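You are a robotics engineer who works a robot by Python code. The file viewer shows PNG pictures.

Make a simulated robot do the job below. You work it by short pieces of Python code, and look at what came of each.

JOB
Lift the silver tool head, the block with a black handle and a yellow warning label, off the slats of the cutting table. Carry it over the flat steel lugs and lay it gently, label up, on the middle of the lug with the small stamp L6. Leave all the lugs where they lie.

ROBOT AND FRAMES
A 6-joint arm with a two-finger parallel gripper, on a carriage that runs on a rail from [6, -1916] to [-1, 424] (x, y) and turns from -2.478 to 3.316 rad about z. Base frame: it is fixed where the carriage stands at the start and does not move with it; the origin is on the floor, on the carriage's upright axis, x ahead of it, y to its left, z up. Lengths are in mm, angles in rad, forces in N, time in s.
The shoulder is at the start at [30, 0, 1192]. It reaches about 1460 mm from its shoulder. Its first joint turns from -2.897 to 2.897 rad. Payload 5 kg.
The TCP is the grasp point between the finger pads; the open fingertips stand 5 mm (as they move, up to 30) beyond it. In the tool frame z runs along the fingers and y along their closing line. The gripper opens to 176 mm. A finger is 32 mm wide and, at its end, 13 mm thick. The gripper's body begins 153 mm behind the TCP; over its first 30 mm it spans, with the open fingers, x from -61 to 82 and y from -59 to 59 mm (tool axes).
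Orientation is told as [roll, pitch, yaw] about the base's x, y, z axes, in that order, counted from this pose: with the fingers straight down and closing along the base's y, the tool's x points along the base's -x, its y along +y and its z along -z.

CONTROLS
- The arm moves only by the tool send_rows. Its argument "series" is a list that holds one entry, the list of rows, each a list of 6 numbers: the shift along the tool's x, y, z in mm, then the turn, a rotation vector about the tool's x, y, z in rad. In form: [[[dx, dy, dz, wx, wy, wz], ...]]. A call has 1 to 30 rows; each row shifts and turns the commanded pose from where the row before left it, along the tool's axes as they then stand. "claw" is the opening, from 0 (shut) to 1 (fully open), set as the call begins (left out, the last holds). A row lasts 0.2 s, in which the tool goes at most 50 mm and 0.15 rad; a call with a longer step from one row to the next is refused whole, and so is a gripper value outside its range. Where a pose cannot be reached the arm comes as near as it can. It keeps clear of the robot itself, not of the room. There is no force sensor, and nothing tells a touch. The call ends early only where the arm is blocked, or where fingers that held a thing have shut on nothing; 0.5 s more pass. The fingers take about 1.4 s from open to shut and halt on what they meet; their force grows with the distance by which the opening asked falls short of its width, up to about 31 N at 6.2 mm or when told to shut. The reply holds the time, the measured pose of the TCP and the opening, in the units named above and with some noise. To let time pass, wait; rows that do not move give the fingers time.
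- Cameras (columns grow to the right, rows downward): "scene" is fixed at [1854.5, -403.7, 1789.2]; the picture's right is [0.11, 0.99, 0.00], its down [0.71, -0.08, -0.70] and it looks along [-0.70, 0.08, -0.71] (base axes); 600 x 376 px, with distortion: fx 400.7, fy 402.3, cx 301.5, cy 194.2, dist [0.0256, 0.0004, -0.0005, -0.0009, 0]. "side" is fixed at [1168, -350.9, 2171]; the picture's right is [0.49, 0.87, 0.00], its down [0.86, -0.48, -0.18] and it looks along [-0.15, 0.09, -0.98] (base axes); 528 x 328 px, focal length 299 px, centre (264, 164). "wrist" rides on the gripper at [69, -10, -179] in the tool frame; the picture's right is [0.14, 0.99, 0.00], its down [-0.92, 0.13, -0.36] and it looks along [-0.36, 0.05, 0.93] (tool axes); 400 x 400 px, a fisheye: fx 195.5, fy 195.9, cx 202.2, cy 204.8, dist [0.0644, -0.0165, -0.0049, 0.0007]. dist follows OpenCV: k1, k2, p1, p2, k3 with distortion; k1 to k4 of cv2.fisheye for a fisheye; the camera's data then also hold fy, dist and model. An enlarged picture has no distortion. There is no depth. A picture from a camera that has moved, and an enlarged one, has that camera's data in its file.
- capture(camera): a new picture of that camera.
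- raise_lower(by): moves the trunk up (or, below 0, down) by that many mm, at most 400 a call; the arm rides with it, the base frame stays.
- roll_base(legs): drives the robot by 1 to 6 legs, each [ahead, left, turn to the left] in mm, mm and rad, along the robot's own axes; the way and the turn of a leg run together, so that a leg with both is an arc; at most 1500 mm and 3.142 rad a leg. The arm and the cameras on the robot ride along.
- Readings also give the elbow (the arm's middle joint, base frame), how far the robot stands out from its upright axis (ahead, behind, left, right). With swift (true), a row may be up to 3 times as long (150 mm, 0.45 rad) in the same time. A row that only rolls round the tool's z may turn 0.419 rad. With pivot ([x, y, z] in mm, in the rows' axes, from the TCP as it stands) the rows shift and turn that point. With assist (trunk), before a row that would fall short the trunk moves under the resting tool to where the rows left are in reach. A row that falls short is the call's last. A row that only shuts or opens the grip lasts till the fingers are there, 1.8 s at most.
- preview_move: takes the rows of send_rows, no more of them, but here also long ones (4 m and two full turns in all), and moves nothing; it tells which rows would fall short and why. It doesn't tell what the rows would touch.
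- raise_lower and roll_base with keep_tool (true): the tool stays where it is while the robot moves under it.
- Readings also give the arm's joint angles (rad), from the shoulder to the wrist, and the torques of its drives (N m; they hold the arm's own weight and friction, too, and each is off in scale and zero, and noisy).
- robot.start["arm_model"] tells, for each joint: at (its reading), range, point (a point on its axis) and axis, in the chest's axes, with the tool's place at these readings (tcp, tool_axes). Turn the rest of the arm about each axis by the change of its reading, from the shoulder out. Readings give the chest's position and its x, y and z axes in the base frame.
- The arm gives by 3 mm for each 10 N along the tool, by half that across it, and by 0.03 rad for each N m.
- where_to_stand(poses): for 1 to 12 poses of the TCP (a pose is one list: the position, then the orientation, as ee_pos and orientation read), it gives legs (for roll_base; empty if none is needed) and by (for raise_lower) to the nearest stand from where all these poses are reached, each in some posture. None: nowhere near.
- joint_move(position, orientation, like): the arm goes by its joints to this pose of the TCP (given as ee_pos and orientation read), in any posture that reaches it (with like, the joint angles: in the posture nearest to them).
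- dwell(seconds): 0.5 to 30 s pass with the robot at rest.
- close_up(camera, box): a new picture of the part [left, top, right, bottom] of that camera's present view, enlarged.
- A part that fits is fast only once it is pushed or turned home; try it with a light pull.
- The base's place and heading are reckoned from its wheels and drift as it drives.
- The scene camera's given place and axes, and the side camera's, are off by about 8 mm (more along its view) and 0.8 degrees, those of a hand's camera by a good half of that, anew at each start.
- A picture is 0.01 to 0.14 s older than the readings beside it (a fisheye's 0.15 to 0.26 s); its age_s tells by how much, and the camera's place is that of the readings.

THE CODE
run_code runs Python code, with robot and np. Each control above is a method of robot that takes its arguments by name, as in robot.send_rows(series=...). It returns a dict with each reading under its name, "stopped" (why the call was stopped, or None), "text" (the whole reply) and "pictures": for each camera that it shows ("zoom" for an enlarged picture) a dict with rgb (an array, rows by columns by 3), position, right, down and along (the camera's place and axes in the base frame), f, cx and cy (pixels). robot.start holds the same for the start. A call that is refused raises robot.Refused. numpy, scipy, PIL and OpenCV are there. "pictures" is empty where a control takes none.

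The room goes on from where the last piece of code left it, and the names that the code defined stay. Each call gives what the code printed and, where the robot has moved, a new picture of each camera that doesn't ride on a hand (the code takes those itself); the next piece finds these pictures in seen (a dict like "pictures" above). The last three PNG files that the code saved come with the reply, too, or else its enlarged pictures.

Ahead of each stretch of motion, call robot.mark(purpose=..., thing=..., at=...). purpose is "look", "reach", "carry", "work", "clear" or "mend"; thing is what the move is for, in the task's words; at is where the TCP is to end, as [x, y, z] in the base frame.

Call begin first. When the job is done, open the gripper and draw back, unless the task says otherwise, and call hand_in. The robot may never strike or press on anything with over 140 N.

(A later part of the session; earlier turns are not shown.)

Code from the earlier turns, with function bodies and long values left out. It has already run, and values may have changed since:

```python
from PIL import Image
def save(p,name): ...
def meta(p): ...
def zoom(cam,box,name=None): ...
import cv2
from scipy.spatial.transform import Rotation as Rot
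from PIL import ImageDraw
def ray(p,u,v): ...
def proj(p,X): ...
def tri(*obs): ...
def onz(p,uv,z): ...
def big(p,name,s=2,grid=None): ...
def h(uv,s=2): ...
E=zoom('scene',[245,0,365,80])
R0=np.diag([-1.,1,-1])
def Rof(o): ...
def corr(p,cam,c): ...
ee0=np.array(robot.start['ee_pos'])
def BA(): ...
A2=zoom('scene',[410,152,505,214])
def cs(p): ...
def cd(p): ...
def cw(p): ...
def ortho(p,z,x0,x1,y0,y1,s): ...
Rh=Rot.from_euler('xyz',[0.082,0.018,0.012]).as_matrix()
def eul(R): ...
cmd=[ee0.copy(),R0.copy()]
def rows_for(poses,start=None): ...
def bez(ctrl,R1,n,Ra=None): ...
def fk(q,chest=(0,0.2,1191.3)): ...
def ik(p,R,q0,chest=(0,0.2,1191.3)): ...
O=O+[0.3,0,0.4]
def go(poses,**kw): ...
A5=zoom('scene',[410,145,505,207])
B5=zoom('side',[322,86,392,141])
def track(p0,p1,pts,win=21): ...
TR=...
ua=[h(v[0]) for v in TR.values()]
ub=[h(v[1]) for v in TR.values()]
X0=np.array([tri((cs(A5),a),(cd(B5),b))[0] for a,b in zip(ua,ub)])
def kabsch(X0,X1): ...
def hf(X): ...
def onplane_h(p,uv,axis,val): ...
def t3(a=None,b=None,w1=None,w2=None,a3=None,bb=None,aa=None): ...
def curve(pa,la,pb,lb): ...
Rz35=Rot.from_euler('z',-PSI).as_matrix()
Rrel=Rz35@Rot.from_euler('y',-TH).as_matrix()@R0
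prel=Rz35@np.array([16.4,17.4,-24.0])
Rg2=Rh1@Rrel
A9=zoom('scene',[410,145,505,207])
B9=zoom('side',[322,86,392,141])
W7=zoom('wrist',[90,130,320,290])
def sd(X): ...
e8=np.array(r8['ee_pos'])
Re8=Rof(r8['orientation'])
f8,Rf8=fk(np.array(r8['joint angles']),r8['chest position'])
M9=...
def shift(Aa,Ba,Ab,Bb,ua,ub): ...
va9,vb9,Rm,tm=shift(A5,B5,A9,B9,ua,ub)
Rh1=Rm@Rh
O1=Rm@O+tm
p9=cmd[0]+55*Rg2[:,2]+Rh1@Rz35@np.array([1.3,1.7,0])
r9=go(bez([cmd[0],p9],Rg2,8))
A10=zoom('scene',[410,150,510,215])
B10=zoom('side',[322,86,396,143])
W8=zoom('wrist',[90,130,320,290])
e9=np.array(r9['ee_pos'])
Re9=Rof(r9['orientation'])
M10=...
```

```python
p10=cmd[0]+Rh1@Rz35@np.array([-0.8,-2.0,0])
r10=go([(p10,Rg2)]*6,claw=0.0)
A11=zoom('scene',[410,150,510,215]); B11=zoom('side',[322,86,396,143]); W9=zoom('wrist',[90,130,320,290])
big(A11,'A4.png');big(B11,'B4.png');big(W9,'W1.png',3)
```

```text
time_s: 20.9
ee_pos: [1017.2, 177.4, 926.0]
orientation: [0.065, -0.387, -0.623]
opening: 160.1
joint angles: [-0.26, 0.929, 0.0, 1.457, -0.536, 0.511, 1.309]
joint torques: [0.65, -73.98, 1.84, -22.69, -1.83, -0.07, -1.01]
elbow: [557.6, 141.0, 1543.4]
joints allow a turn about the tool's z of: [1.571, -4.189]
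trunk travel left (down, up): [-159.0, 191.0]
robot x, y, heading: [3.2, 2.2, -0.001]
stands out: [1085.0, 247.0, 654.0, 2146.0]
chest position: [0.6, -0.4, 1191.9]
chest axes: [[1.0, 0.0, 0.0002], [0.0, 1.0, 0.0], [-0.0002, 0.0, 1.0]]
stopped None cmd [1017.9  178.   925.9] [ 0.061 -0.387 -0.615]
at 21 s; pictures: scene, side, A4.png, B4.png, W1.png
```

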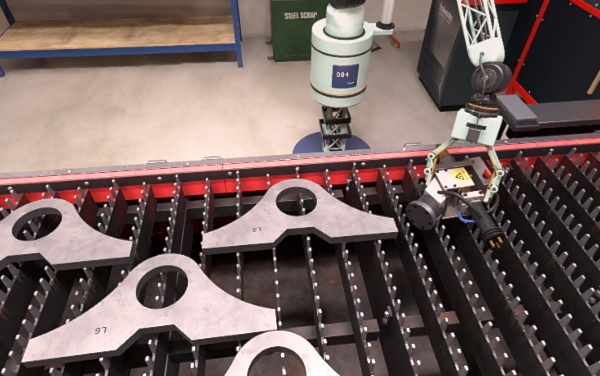

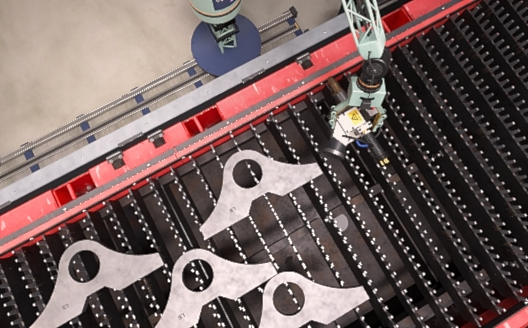

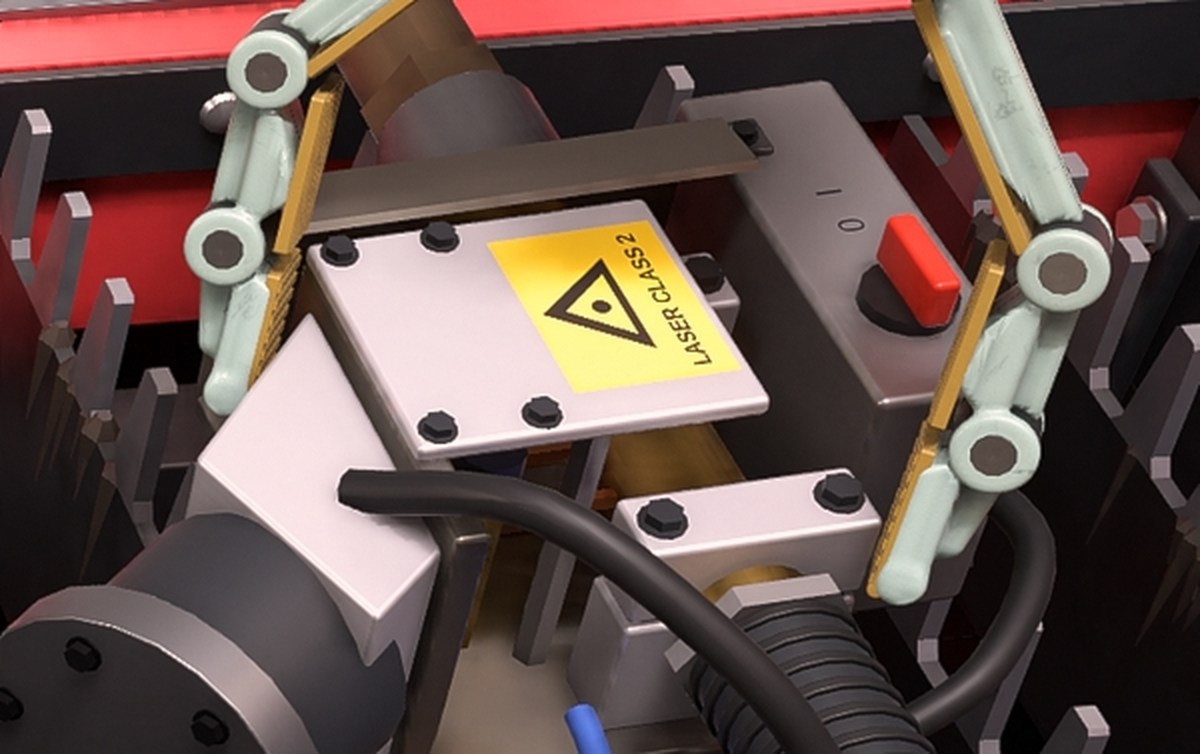

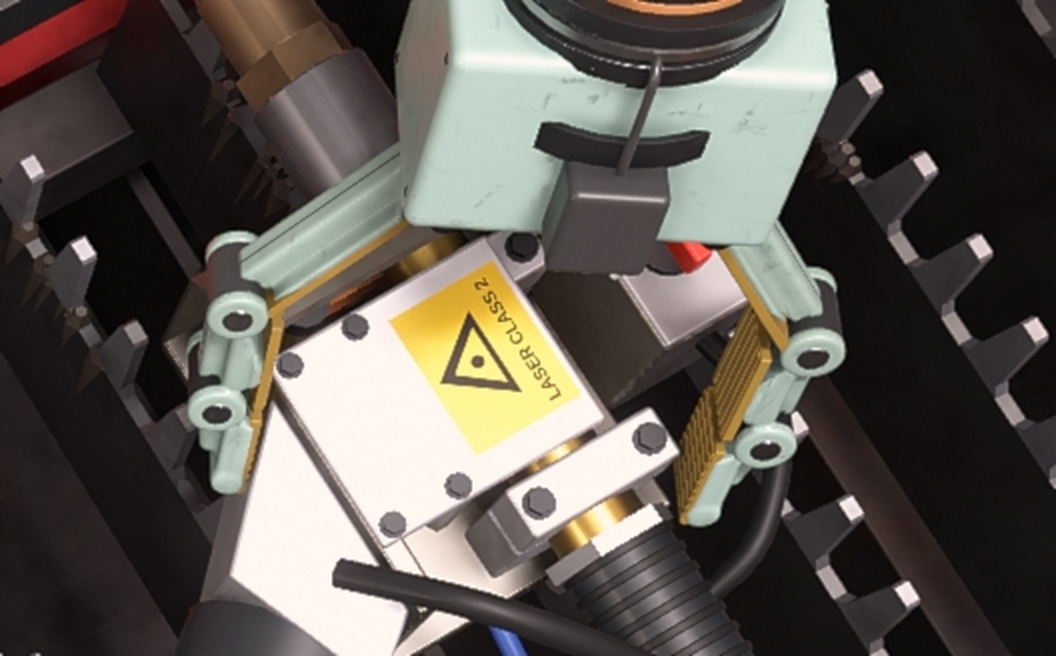

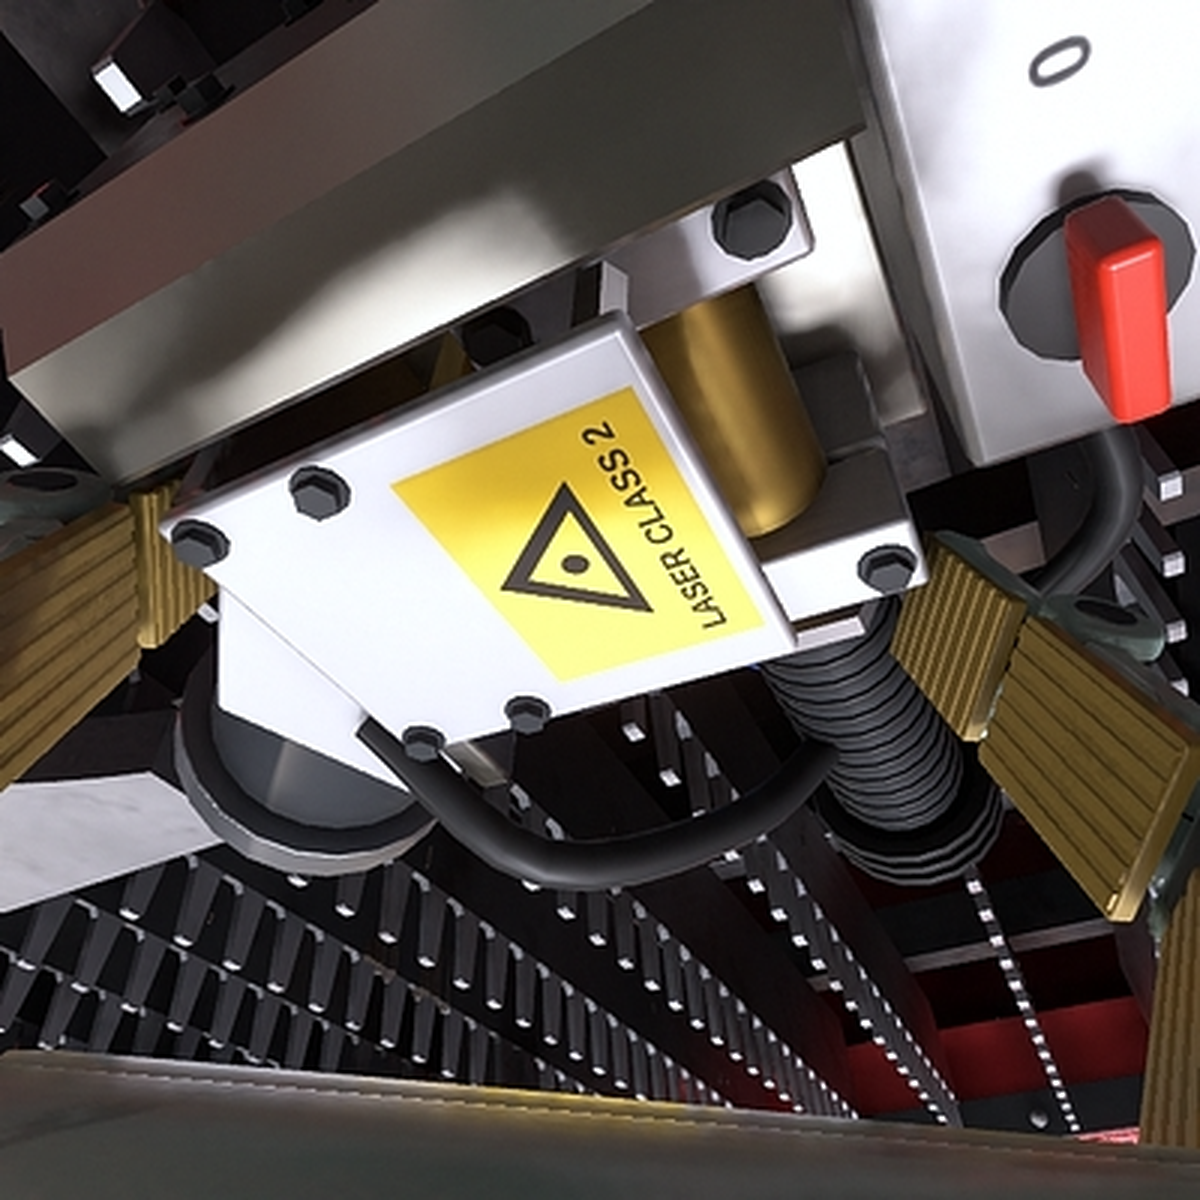

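```python
robot.mark(purpose='carry',thing='silver tool head',at=[1300.,-697.,958.])
r11=go(bez([cmd[0],cmd[0]+[-1.5,1,17]],Rg2,10))
A12=zoom('scene',[410,150,510,215]); B12=zoom('side',[322,86,396,143]); W10=zoom('wrist',[90,130,320,290])
TR2={'dot':((602,306),(478,361)),'s1':((339,250),(289,365)),'s2':((440,236),(355,327)),'s3':((437,427),(392,524)),'s4':((542,411),(458,485)),'c1':((663,518),(538,502)),'c2':((839,492),(649,437)),'w2':((199,463),(232,574)),'pl_br':((769,402),(603,418))}
ua2=[h(v[0]) for v in TR2.values()]; ub2=[h(v[1]) for v in TR2.values()]
va12,vb12,_,_=shift(A11,B11,A12,B12,ua2,ub2)
uw=[h(u,3) for u in [(200,545),(320,492),(575,564),(527,715),(885,568),(752,222),(1060,60)]]
print((track(W9,W10,uw)-uw).round(1))
big(A12,'A4.png');big(W10,'W1.png',3)
```

```text
time_s: 23.2
ee_pos: [1017.3, 178.7, 932.5]
orientation: [0.077, -0.388, -0.622]
opening: 159.1
joint angles: [-0.258, 0.916, 0.0, 1.468, -0.525, 0.501, 1.297]
joint torques: [3.51, -100.63, 2.66, -32.72, -3.37, -1.82, -1.09]
elbow: [554.8, 137.9, 1551.3]
joints allow a turn about the tool's z of: [1.745, -4.189]
trunk travel left (down, up): [-159.0, 191.0]
robot x, y, heading: [3.2, 2.2, -0.001]
stands out: [1085.0, 247.0, 654.0, 2146.0]
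chest position: [1.1, 0.8, 1192.7]
chest axes: [[1.0, 0.0002, -0.0011], [-0.0002, 1.0, -0.0002], [0.0011, 0.0002, 1.0]]
stopped None cmd [1016.4  179.   942.9] [ 0.061 -0.387 -0.615]
rot [-0.0272 -0.0011  0.0275] res 0.6 9
[915, 229, 847] [-0.9 -3.7 -0.2]
[1055, 229, 847] [-1.   0.1 -0.1]
[1000, 124, 847] [ 1.9 -1.3  2.7]
[997, 171, 947] [0.5 1.3 1.4]
[[ 3.2 -2.9]
 [ 2.1 -4.9]
 [ 0.8 -8.1]
 [ 2.8 -6.4]
 [-2.3  2.2]
 [-5.6 -8.9]
 [-5.8 -5.7]]
at 23 s; pictures: scene, side, A4.png, W1.png
```

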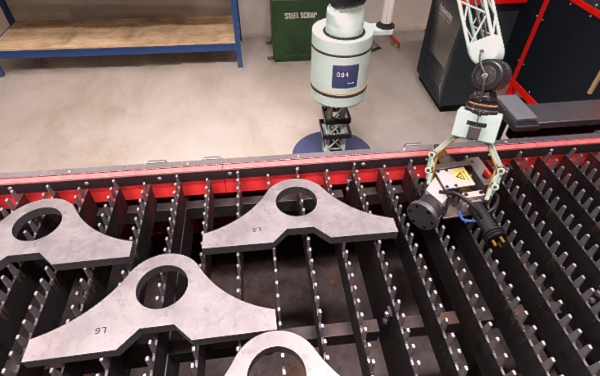

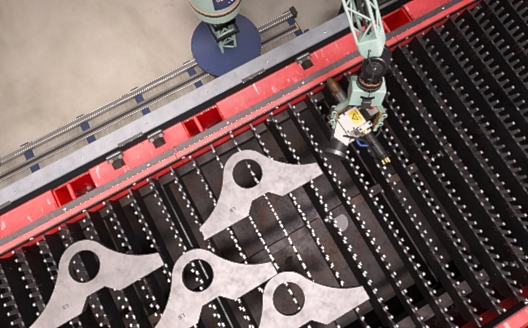

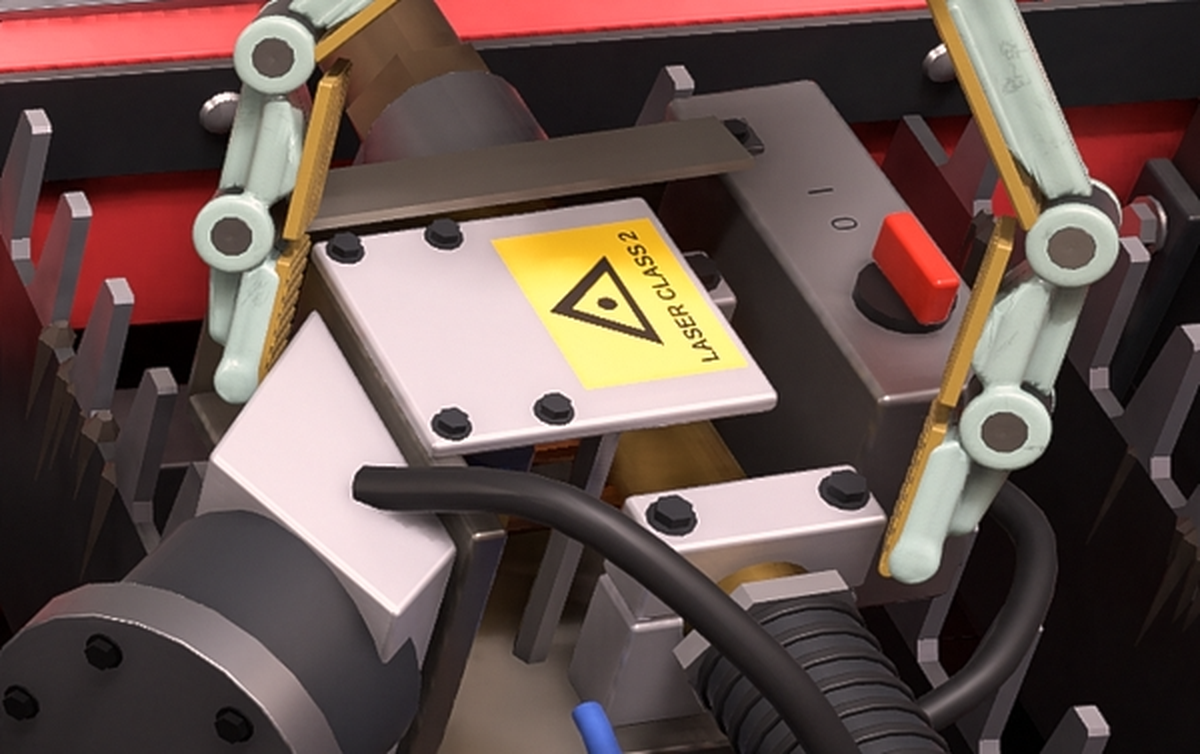

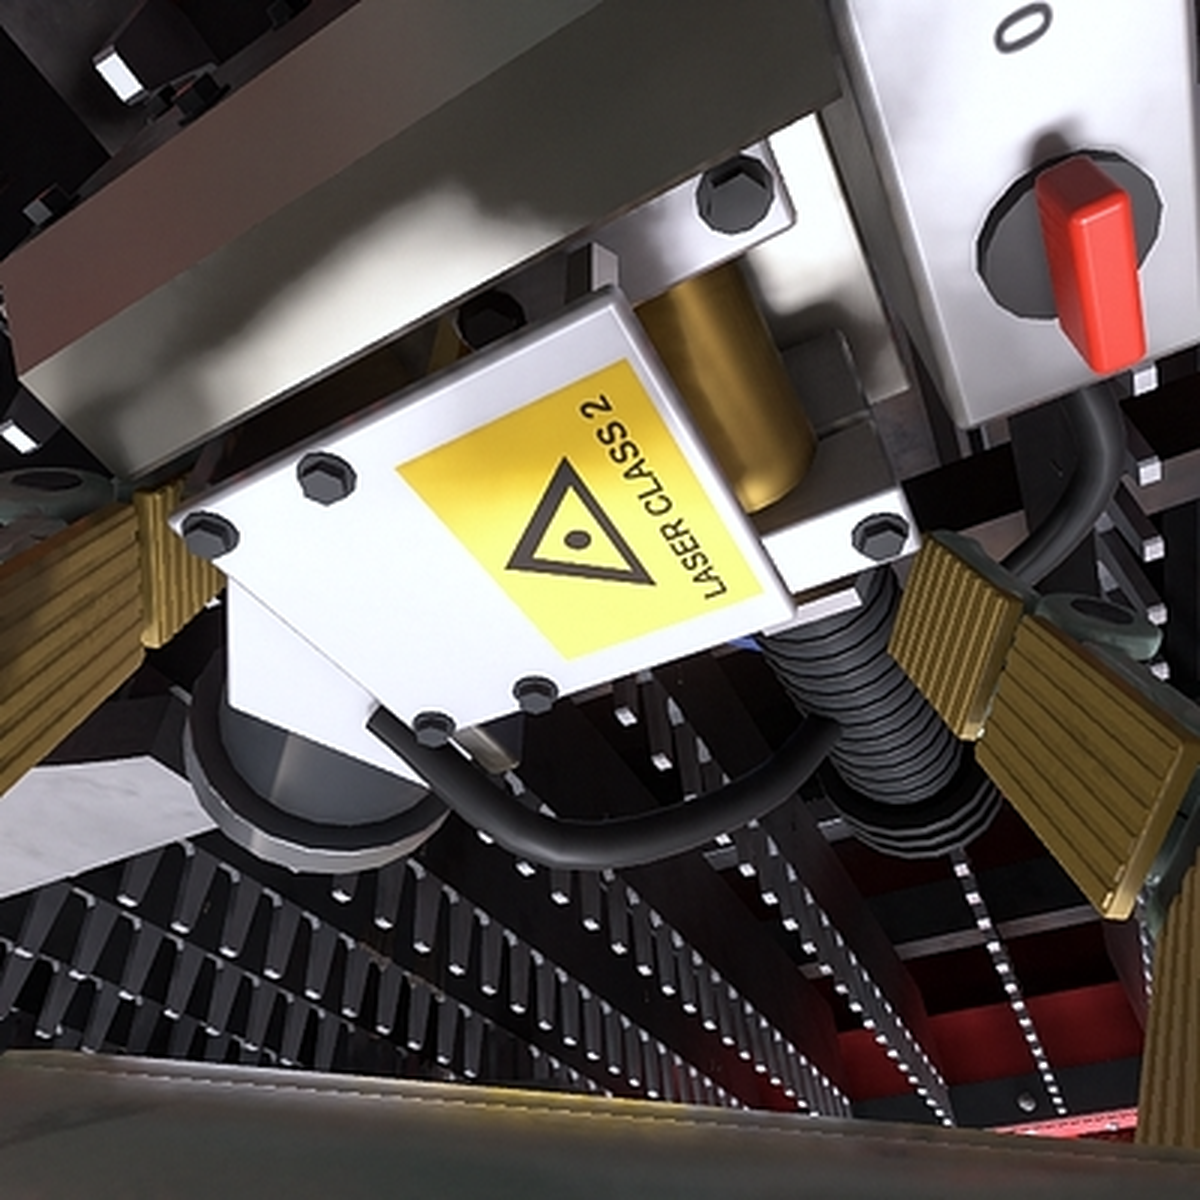

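```python
for r in (r9,r10,r11):
    a,b=fk(np.array(r['joint angles']),r['chest position']); print(a.round(1),eul(b).round(4))
def plane_view(p,org,ex,ey,x0,x1,y0,y1,s,step=10):
    xs=np.arange(x0,x1,1/s); ys=np.arange(y0,y1,1/s); X,Y=np.meshgrid(xs,ys)
    d=org+X[...,None]*ex+Y[...,None]*ey-p['position']
    u=p['cx']+p['f']*(d@p['right'])/(d@p['along']); v=p['cy']+p['f']*(d@p['down'])/(d@p['along'])
    im=Image.fromarray(cv2.remap(p['rgb'],u.astype('f4'),v.astype('f4'),cv2.INTER_CUBIC)); dr=ImageDraw.Draw(im)
    for x in range(int(np.ceil(x0/step)*step),int(x1),step): dr.line([((x-x0)*s,0),((x-x0)*s,im.height)],fill=(0,160,0)); dr.text(((x-x0)*s+2,2),str(x),fill=(0,255,255))
    for y in range(int(np.ceil(y0/step)*step),int(y1),step): dr.line([(0,(y-y0)*s),(im.width,(y-y0)*s)],fill=(0,160,0)); dr.text((2,(y-y0)*s),str(y),fill=(0,255,255))
    return im
org=e9+Re9@np.array([-16,87.75,5])
i1=plane_view(cs(A10),org,Re9[:,1],Re9[:,2],-40,45,-140,10,7)
i2=plane_view(cs(E),ee0+R0@np.array([-16,-87.9,5]),-R0[:,1],R0[:,2],-40,45,-140,10,7)
M=Image.new('RGB',(i1.width*2,i1.height)); M.paste(i1,(0,0)); M.paste(i2,(i1.width,0)); M.save('prof.png')
print('view dir in tool',Re9.T@(org-cs(A10)['position'])/np.linalg.norm(org-cs(A10)['position']))
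G1=zoom('scene',[400,0,600,200]); G2=zoom('side',[230,0,528,150]); big(G1,'G1.png'); big(G2,'G2.png')
```

```text
[1020.3  179.7  925.4] [ 0.0672 -0.3882 -0.616 ]
[1018.3  176.4  925.7] [ 0.0674 -0.389  -0.6234]
[1017.3  178.2  934.5] [ 0.0791 -0.388  -0.6233]
view dir in tool [0.94886451 0.04028248 0.31310295]
at 23 s; pictures: prof.png, G1.png, G2.png
```

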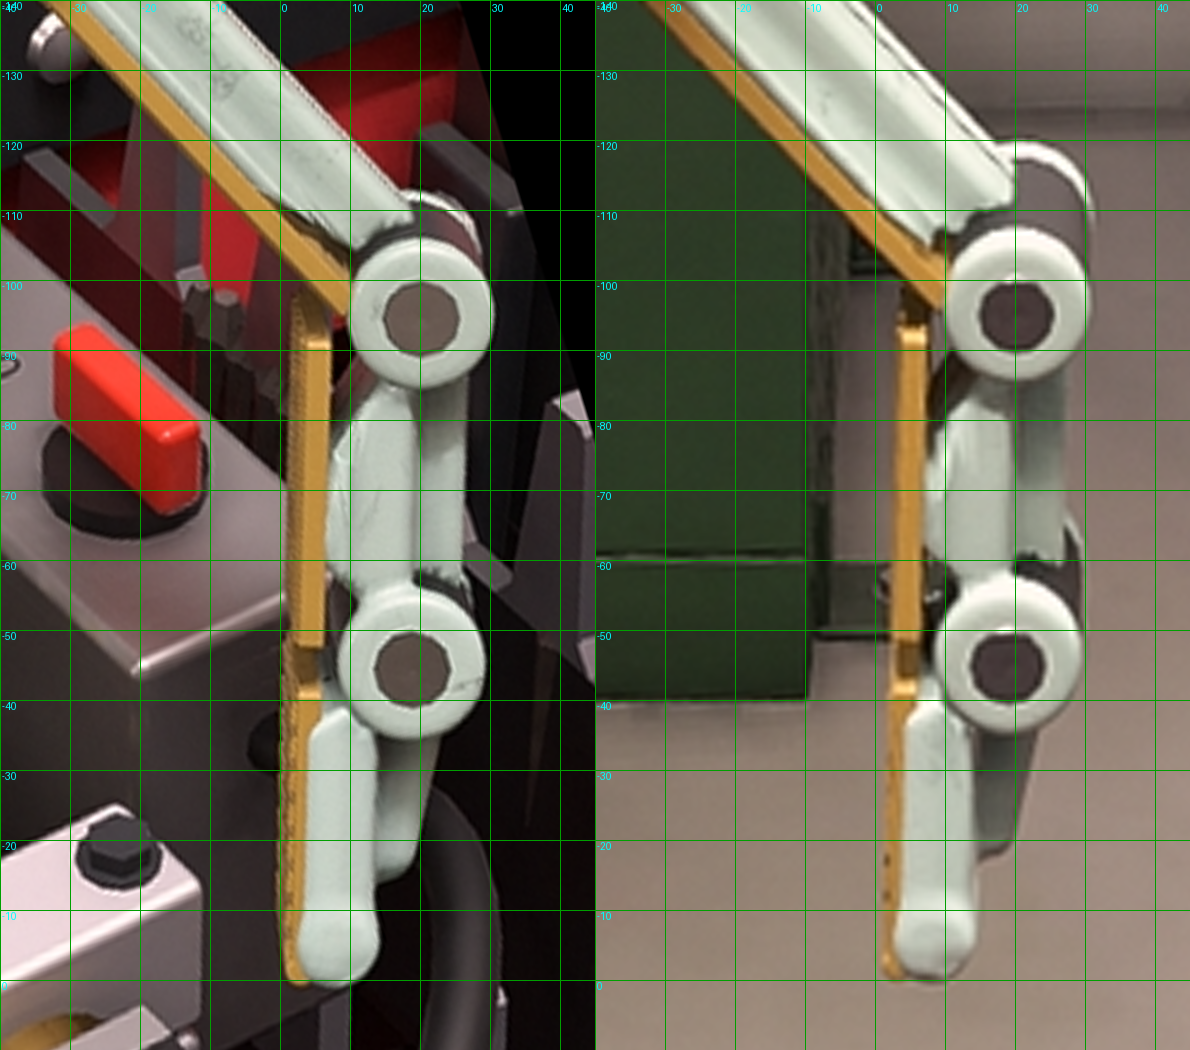

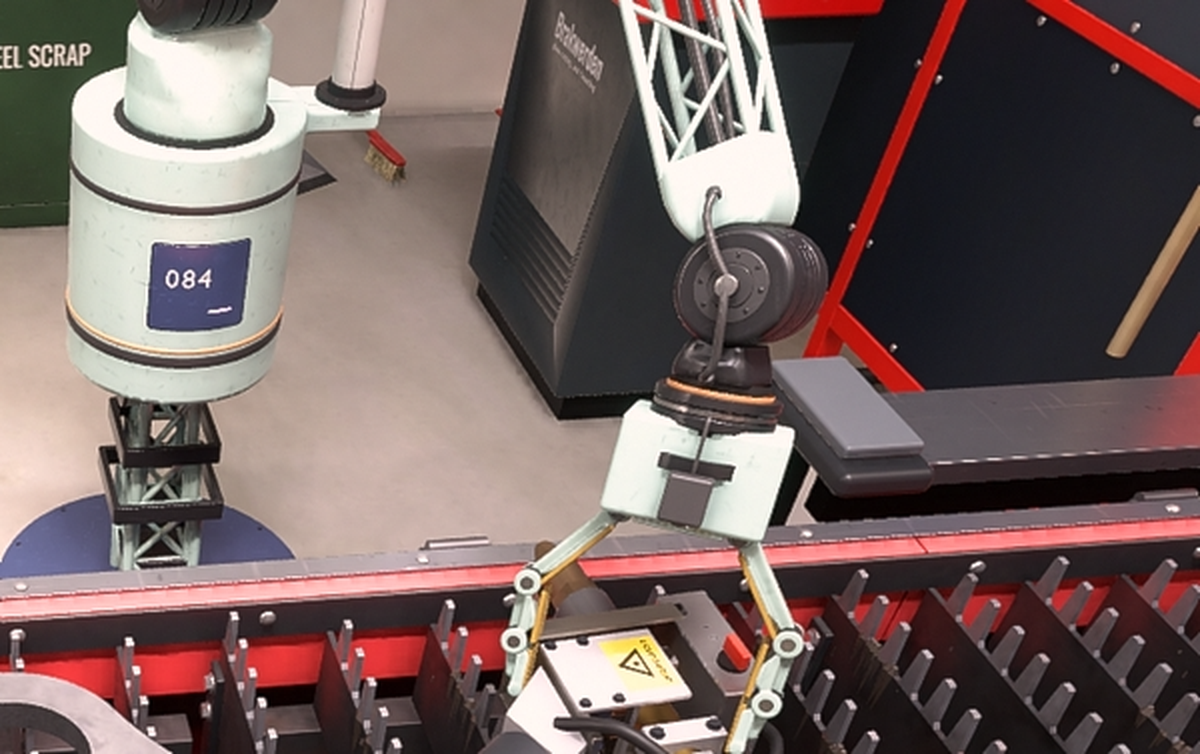

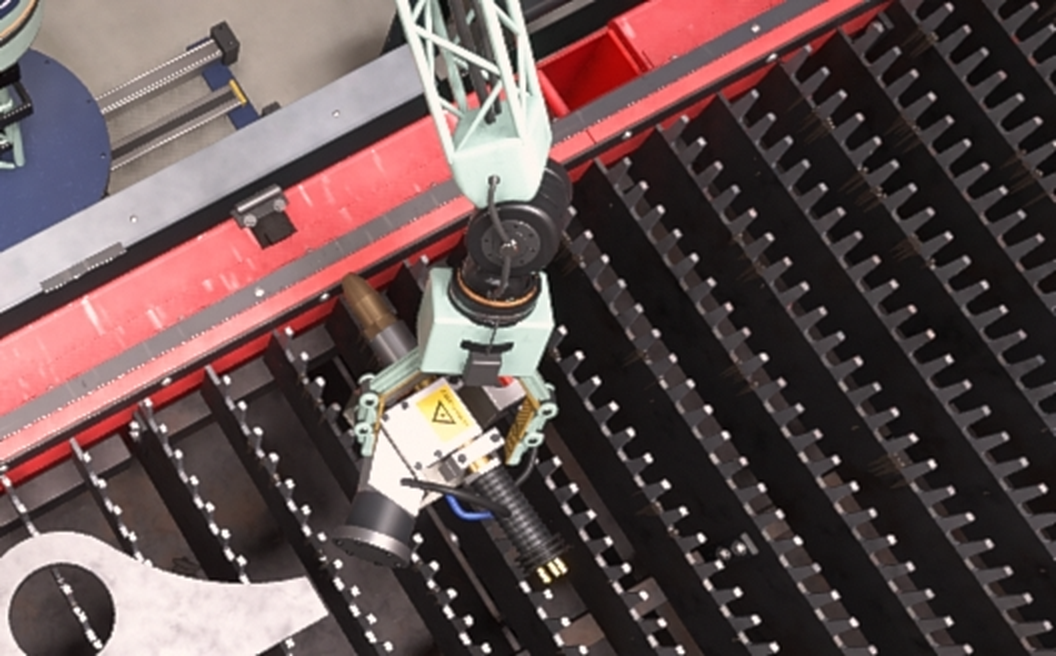

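```python
print('post base',onplane_h(cs(A2),h((553,663)),2,-98),'plate bottom',onplane_h(cs(A2),h((798,405)),0,40))
print('knob',t3(a=(1006,272),b=(742,262)),t3(a=(975,280),b=(720,277)),'tube',t3(a=(790,564),b=(612,524)))
def sbox(X,lo,hi):
    c=(np.array(lo)+hi)/2; e=(np.array(hi)-lo)/2; q=np.abs(X-c)-e
    return np.linalg.norm(np.maximum(q,0),axis=1)+np.minimum(q.max(1),0)
def scylz(X,c,r,z1): 
    q=np.c_[np.hypot(X[:,0]-c[0],X[:,1]-c[1])-r,X[:,2]-z1]; return np.linalg.norm(np.maximum(q,0),axis=1)+np.minimum(q.max(1),0)
PARTS={'plate':lambda X:sbox(X,[-40,-48,-5],[40,47.5,0]),'box':lambda X:sbox(X,[-98,88,-90],[28,131,-21.3]),'knob':lambda X:np.minimum(sbox(X,[-20,104,-21],[10,114,0]),scylz(X,(-5,109),14,-17)),
'tube':lambda X:np.hypot(X[:,1]-41,X[:,2]+52)-17,'clamp':lambda X:np.minimum(sbox(X,[43.5,10,-53],[63,74.5,-26.5]),scylz(X,(53,66),7,-21)),'lip':lambda X:sbox(X,[-86,-48,-100],[-51,84,-1.5])}
def ext(w): return 30-(88-np.sqrt(88**2-(19.3+w/2-45.8)**2))
def finger_pts():
    pr=[(l,0) for l in np.arange(0,42,1.)]+[(l,3) for l in range(48,92,2)]+[(l,13.5) for l in range(6,40,2)]
    for c,r in (((6,7),6.5),((45.5,18.5),10.6),((95,20),10.6)): pr+=[(c[0]+r*np.cos(a),c[1]+r*np.sin(a)) for a in np.arange(0,6.28,.12)]
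    st=[(l,26.5) for l in range(50,92)]+[(13+t*22,19+t*4) for t in np.linspace(0,1,15)]
    return np.array([(x,u,-l) for l,u in pr for x in np.linspace(-16,16,17)]+[(x,u,-l) for l,u in st for x in np.linspace(-10,10,11)])
FP=finger_pts()
def pinch(beta,D,c,w,gam=15,xe=16):
    b=np.radians(beta); R=np.array([[-1,0,0],[0,np.sin(b),-np.cos(b)],[0,-np.cos(b),-np.sin(b)]]).T@Rot.from_euler('y',np.radians(gam)).as_matrix()
    return np.array([xe,47.5,-5])+R@np.array([0,c-w/2,D-ext(w)]),R
def clear(p,R,w):
    out={}
    for nm,sg in (('low',1),('up',-1)):
        X=((FP+[0,w/2,ext(w)])*[1,sg,1])@R.T+p
        for k,f in PARTS.items():
            v=f(X).min()
            if v<10: out[nm+'-'+k]=round(float(v),1)
    return out
for a in [(34,-12,3.5),(34,0,3.5),(34,10,3.5),(32,18,3),(27,22,2),(23,25,1.3),(20,26,0.8),(16,26,0)]:
    print(a,clear(*pinch(*a,30),30))
_,_,Rm2,tm2=shift(A11,B11,A12,B12,ua2,ub2)
Rh2=Rot.from_euler('z',0.0275).as_matrix()@Rh1; O2=O1+[0.5,-1,0]
for by in (200,260,320):
    q=np.array([-.2,1.2,0,.8,-1.5,1.6,1.2])
    for a in [(36,-40,3.5),(20,26,.8),(10,26,0)]:
        p,R=pinch(*a,30); q,c=ik(O2+Rh2@p,Rh2@R,q,(0,by,1191.3)); print(by,a,q.round(2),round(c,2))
ps=[[*map(float,O2+Rh2@pinch(*a,30)[0]),*map(float,eul(Rh2@pinch(*a,30)[1]))] for a in [(36,-40,3.5),(20,26,.8),(10,26,0)]]
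print(np.round(ps,2)); print(robot.where_to_stand(poses=ps)['text'])
```

```text
post base [ 35.1   4.4 -98. ] plate bottom [40.  46.2 -4.2]
knob (array([  8.9, 112.9,   0.1]), [0.1, 0.1]) (array([  9.6, 104. ,  -0.5]), [0.5, 0.5]) tube (array([ 64.7,  38.4, -35.5]), [2.4, 2.4])
(34, -12, 3.5) {'low-plate': 8.1, 'low-knob': 3.1}
(34, 0, 3.5) {'low-plate': 3.5, 'low-knob': 1.8}
(34, 10, 3.5) {'low-plate': 3.5, 'low-box': 6.1, 'low-knob': 2.7, 'up-plate': 9.3}
(32, 18, 3) {'low-plate': 3.0, 'low-box': 3.2, 'low-knob': 7.7, 'low-tube': 6.8, 'low-clamp': 8.5, 'up-plate': 6.5}
(27, 22, 2) {'low-plate': 2.0, 'low-box': 2.0, 'low-knob': 7.6, 'low-tube': 6.9, 'low-clamp': 6.9, 'up-plate': 8.4}
(23, 25, 1.3) {'low-plate': 1.3, 'low-box': 2.6, 'low-knob': 5.9, 'low-tube': 5.8, 'low-clamp': 6.3}
(20, 26, 0.8) {'low-plate': 0.8, 'low-box': 1.9, 'low-knob': 5.7, 'low-tube': 6.2, 'low-clamp': 6.0}
(16, 26, 0) {'low-plate': 0.0, 'low-box': 0.3, 'low-knob': 5.7, 'low-tube': 7.7, 'low-clamp': 5.5}
rot [-0.0272 -0.0011  0.0275] res 0.6 9
[915, 229, 847] [-0.9 -3.7 -0.2]
[1055, 229, 847] [-1.   0.1 -0.1]
[1000, 124, 847] [ 1.9 -1.3  2.7]
[997, 171, 947] [0.5 1.3 1.4]
200 (36, -40, 3.5) [-0.28  1.4   0.    0.38 -0.75  1.87  0.31] 0.0
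200 (20, 26, 0.8) [-0.29  1.43  0.    0.55 -0.96  1.84  0.47] 0.0
200 (10, 26, 0) [-0.31  1.52  0.    0.44 -1.12  1.94  0.46] 0.0
260 (36, -40, 3.5) [-0.23  1.32  0.    0.56 -0.75  1.76  0.34] 0.0
260 (20, 26, 0.8) [-0.23  1.37  0.    0.68 -0.98  1.76  0.5 ] 0.0
260 (10, 26, 0) [-0.25  1.45  0.    0.61 -1.12  1.86  0.53] 0.0
320 (36, -40, 3.5) [-0.18  1.28  0.    0.66 -0.77  1.68  0.35] 0.0
320 (20, 26, 0.8) [-0.18  1.34  0.    0.76 -1.    1.69  0.52] 0.0
320 (10, 26, 0) [-0.2   1.41  0.    0.71 -1.13  1.79  0.56] 0.0
[[1025.78  263.07 1000.51   -0.88    0.19   -0.15]
 [1010.44  215.91  962.71   -1.16    0.13   -0.19]
 [1010.34  218.22  963.8    -1.33    0.08   -0.2 ]]
legs: None
by: None
at 23 s; pictures: scene, side
```

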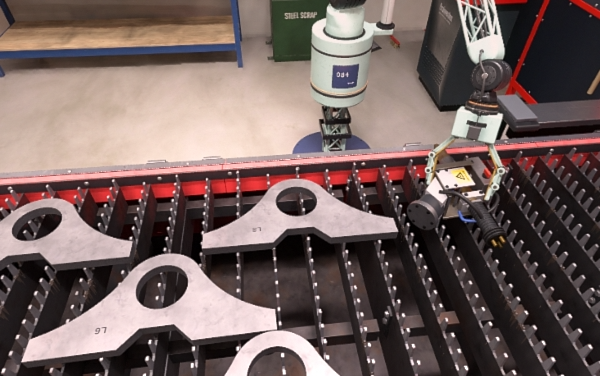

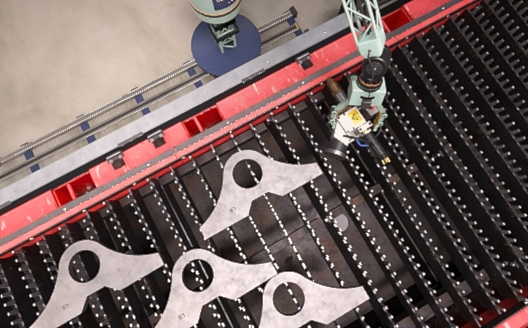

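```python
robot.mark(purpose='mend',thing='silver tool head',at=[1012.,216.,963.])
pl=cmd[0]+[1,-1,-10]
r12=go(bez([cmd[0],pl],Rg2,4))
pw=pl-75*Rg2[:,2]
r13=go([(pl,Rg2)]*2+bez([pl,pw],Rg2,7),claw=1.0)
r14=robot.roll_base(legs=[[-1,320,0]],keep_tool=True); print(r14['text'])
A13=zoom('scene',[410,145,505,207]); B13=zoom('side',[322,86,392,141])
big(A13,'A4.png');big(B13,'B4.png')
```

```text
time_s: 24.1
ee_pos: [1016.1, 176.7, 933.1]
orientation: [0.099, -0.383, -0.626]
opening: 159.1
joint angles: [-0.251, 0.915, 0.0, 1.477, -0.513, 0.476, 1.285]
joint torques: [-0.85, -81.06, 2.67, -25.81, -2.1, -2.23, -1.11]
elbow: [557.3, 137.1, 1549.4]
joints allow a turn about the tool's z of: [1.745, -4.189]
trunk travel left (down, up): [-159.0, 191.0]
robot x, y, heading: [3.2, 2.2, -0.001]
stands out: [1085.0, 247.0, 655.0, 2146.0]
chest position: [-0.4, 0.4, 1193.9]
chest axes: [[1.0, -0.0002, -0.0001], [0.0002, 1.0, 0.0001], [0.0001, -0.0001, 1.0]]
stopped None cmd [1017.4  178.   932.9] [ 0.061 -0.387 -0.615]
time_s: 26.7
ee_pos: [991.4, 190.9, 1001.9]
orientation: [0.063, -0.392, -0.619]
opening: 175.5
joint angles: [-0.284, 0.826, 0.0, 1.501, -0.497, 0.572, 1.276]
joint torques: [1.42, -69.75, 2.43, -20.93, -1.39, -0.94, -0.96]
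elbow: [519.6, 139.6, 1595.9]
joints allow a turn about the tool's z of: [1.745, -4.189]
trunk travel left (down, up): [-159.0, 191.0]
robot x, y, heading: [3.2, 2.2, -0.001]
stands out: [1061.0, 247.0, 654.0, 2146.0]
chest position: [-0.6, 0.5, 1193.8]
chest axes: [[1.0, 0.0, 0.0001], [0.0, 1.0, 0.0], [-0.0001, 0.0, 1.0]]
stopped None cmd [ 991.6  190.6 1002.2] [ 0.061 -0.387 -0.615]
time_s: 33.7
ee_pos: [989.2, 175.3, 1002.3]
orientation: [0.063, -0.391, -0.628]
opening: 175.5
joint angles: [0.087, 0.789, 0.0, 1.588, -0.347, 0.415, 0.812]
joint torques: [1.3, -68.69, 2.62, -19.54, -1.05, -1.58, -1.02]
elbow: [521.1, 267.6, 1617.6]
trunk travel left (down, up): [-159.0, 191.0]
robot x, y, heading: [-2.7, 313.7, -0.008]
stands out: [1062.0, 247.0, 351.0, 2462.0]
chest position: [-0.9, 315.0, 1192.1]
chest axes: [[0.9999, -0.0104, 0.0], [0.0104, 0.9999, 0.0], [0.0, 0.0, 1.0]]
at 34 s; pictures: scene, side, A4.png, B4.png
```

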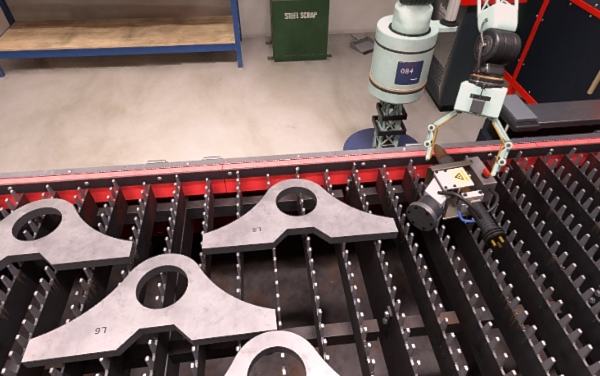

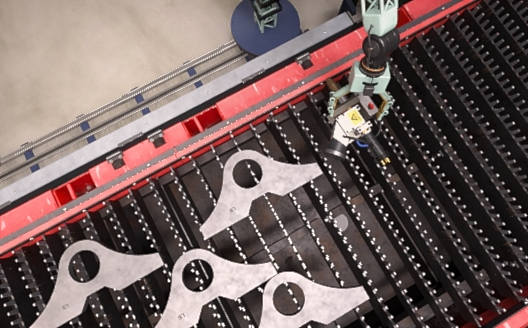

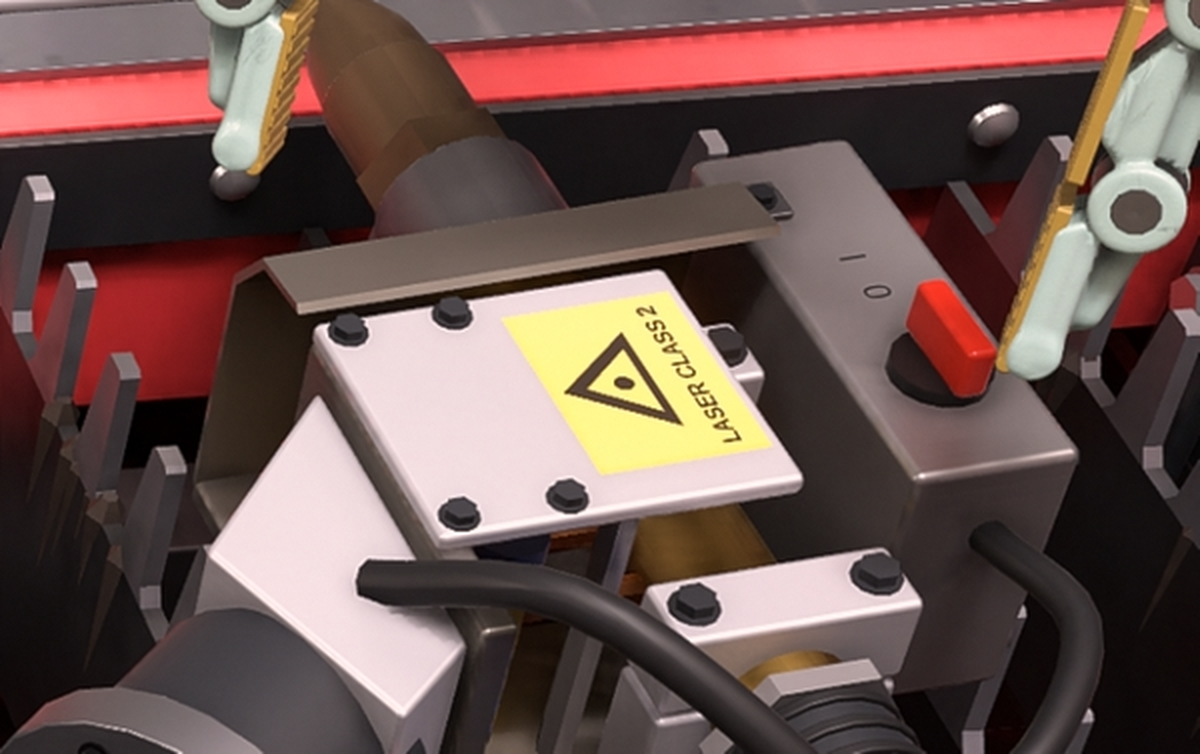

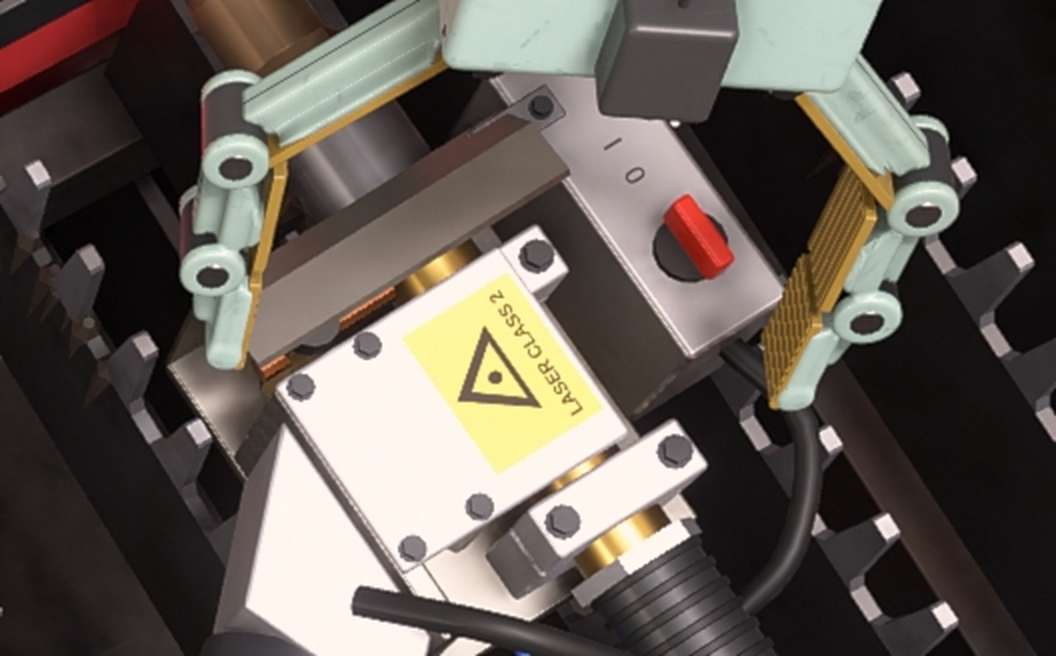

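```python
def track0(p0,p1,pts,guess,win=15):
    g0=cv2.cvtColor(p0['rgb'],cv2.COLOR_RGB2GRAY); g1=cv2.cvtColor(p1['rgb'],cv2.COLOR_RGB2GRAY)
    b,st,_=cv2.calcOpticalFlowPyrLK(g0,g1,np.array(pts,'f4').reshape(-1,1,2),np.array(guess,'f4').reshape(-1,1,2),winSize=(win,win),maxLevel=0,flags=cv2.OPTFLOW_USE_INITIAL_FLOW)
    return b.reshape(-1,2)
HM={k:Rh.T@(x-O) for k,x in zip(TR,X0)}
N13={'dot':((624,383),(495,377)),'s2':((452,312),(367,345)),'s3':((459,513),(412,548)),'s4':((567,495),(479,506)),'c1':((694,604),(562,521)),'c2':((877,572),(674,450)),'bx_br':((1077,451),(787,291)),'bx_bl':((915,477),(686,355)),'w2':((209,554),(245,604)),'sw2':((978,353),(720,263))}
va=track0(A5,A13,ua,[h(v[0]) for v in N13.values()],21); vb=track0(B5,B13,ub,[h(v[1]) for v in N13.values()])
X13=np.array([tri((cs(A13),a),(cd(B13),b))[0] for a,b in zip(va,vb)])
def rfit(Xm,Xw,tol=0.8):
    keep=np.ones(len(Xm),bool)
    while True:
        R,t=kabsch(Xm[keep],Xw[keep]); e=np.linalg.norm(Xm@R.T+t-Xw,axis=1)*keep
        if e.max()<tol or keep.sum()<=4: break
        keep[e.argmax()]=False
    print('fit',keep.sum(),e.max().round(2),Rot.from_matrix(R).as_euler('xyz').round(4),t.round(1)); return R,t
Rh2,O2=rfit(np.array(list(HM.values())),X13)
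e14=np.array(r14['ee_pos']); Re14=Rof(r14['orientation'])
for k,(a,b,v) in {'jR2':((1135,211),(870,322),[-16,106,-39.5]),'tipR':((998,367),(770,405),[-16,88.5,5]),'tipL':((256,171),(244,364),[-16,-88.5,5])}.items():
    X,e=tri((cs(A13),h(a)),(cd(B13),h(b))); print(k,(X-Re14@v).round(1),e)
```

```text
fit 9 0.42 [0.0796 0.0167 0.0557] [995.8 169.4 949.8]
jR2 [ 992.2  175.1 1003.4] [0.6, 0.6]
tipR [ 990.7  176.2 1001.8] [0.2, 0.2]
tipL [ 990.5  176.5 1002.2] [0.7, 0.7]
at 34 s; pictures: none, as the robot has not moved
```

```python
cmd[0],cmd[1]=np.array([991,176,1002.3]),Re14.copy()
def wp(beta,D,c,w=30,xe=20,gam=15):
    p,R=pinch(beta,D,c,w,gam,xe); return O2+Rh2@p,Rh2@R
for a in [(40,-20,4),(39,0,4),(37,10,3.5),(33,17,3),(27,22,2),(23,25,1.3),(20,26,0.8),(16,26,0)]: print(a,clear(*pinch(*a,30,15,20),30))
pa,Ra=wp(40,-14,4)
path3=bez([cmd[0],pa-60*Ra[:,2]+[0,-15,25],pa],Ra,15)
for i,(p,R) in enumerate(path3):
    w=max(30,176-25*i); print(i,clear(Rh2.T@(p-O2),Rh2.T@R,w))
robot.mark(purpose='reach',thing='silver tool head',at=[float(v) for v in wp(20,26,.8)[0]])
r15=go(path3,claw=30/176)
A14=zoom('scene',[435,140,525,200]); B14=zoom('side',[338,80,402,130]); W11=zoom('wrist',[130,140,270,280])
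big(A14,'A4.png');big(B14,'B4.png');big(W11,'W1.png',3)
```

```text
(40, -20, 4) {}
(39, 0, 4) {'low-plate': 4.0, 'low-knob': 5.6}
(37, 10, 3.5) {'low-plate': 3.5, 'low-box': 8.7, 'low-knob': 5.9, 'low-clamp': 9.6, 'up-plate': 7.9}
(33, 17, 3) {'low-plate': 3.0, 'low-box': 3.9, 'low-knob': 8.9, 'low-tube': 7.1, 'low-clamp': 6.9, 'up-plate': 6.4}
(27, 22, 2) {'low-plate': 2.0, 'low-box': 2.0, 'low-tube': 6.9, 'low-clamp': 3.1, 'up-plate': 8.4}
(23, 25, 1.3) {'low-plate': 1.3, 'low-box': 2.6, 'low-knob': 9.9, 'low-tube': 5.8, 'low-clamp': 2.4}
(20, 26, 0.8) {'low-plate': 0.8, 'low-box': 1.9, 'low-knob': 9.7, 'low-tube': 6.2, 'low-clamp': 2.1}
(16, 26, 0) {'low-plate': 0.0, 'low-box': 0.3, 'low-knob': 9.7, 'low-tube': 7.7, 'low-clamp': 1.7}
0 {}
1 {}
2 {}
3 {}
4 {}
5 {}
6 {}
7 {}
8 {}
9 {}
10 {}
11 {}
12 {}
13 {}
14 {'low-plate': 9.8}
time_s: 37.2
ee_pos: [1023.3, 239.1, 984.0]
orientation: [-0.813, 0.203, -0.134]
opening: 29.8
joint angles: [-0.157, 1.26, 0.0, 0.707, -0.721, 1.62, 0.325]
joint torques: [0.56, -84.85, 2.79, -21.34, -2.88, 0.99, -0.96]
elbow: [652.6, 407.3, 1349.6]
joints allow a turn about the tool's z of: [2.618, -3.316]
trunk travel left (down, up): [-159.0, 191.0]
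robot x, y, heading: [-2.7, 313.7, -0.008]
stands out: [1158.0, 247.0, 351.0, 2462.0]
chest position: [-0.8, 315.1, 1192.1]
chest axes: [[0.9999, -0.0104, 0.0], [0.0104, 0.9999, 0.0], [0.0, 0.0, 1.0]]
stopped None cmd [1023.6  240.9  985.2] [-0.814  0.199 -0.134]
at 37 s; pictures: scene, side, A4.png, B4.png, W1.png
```

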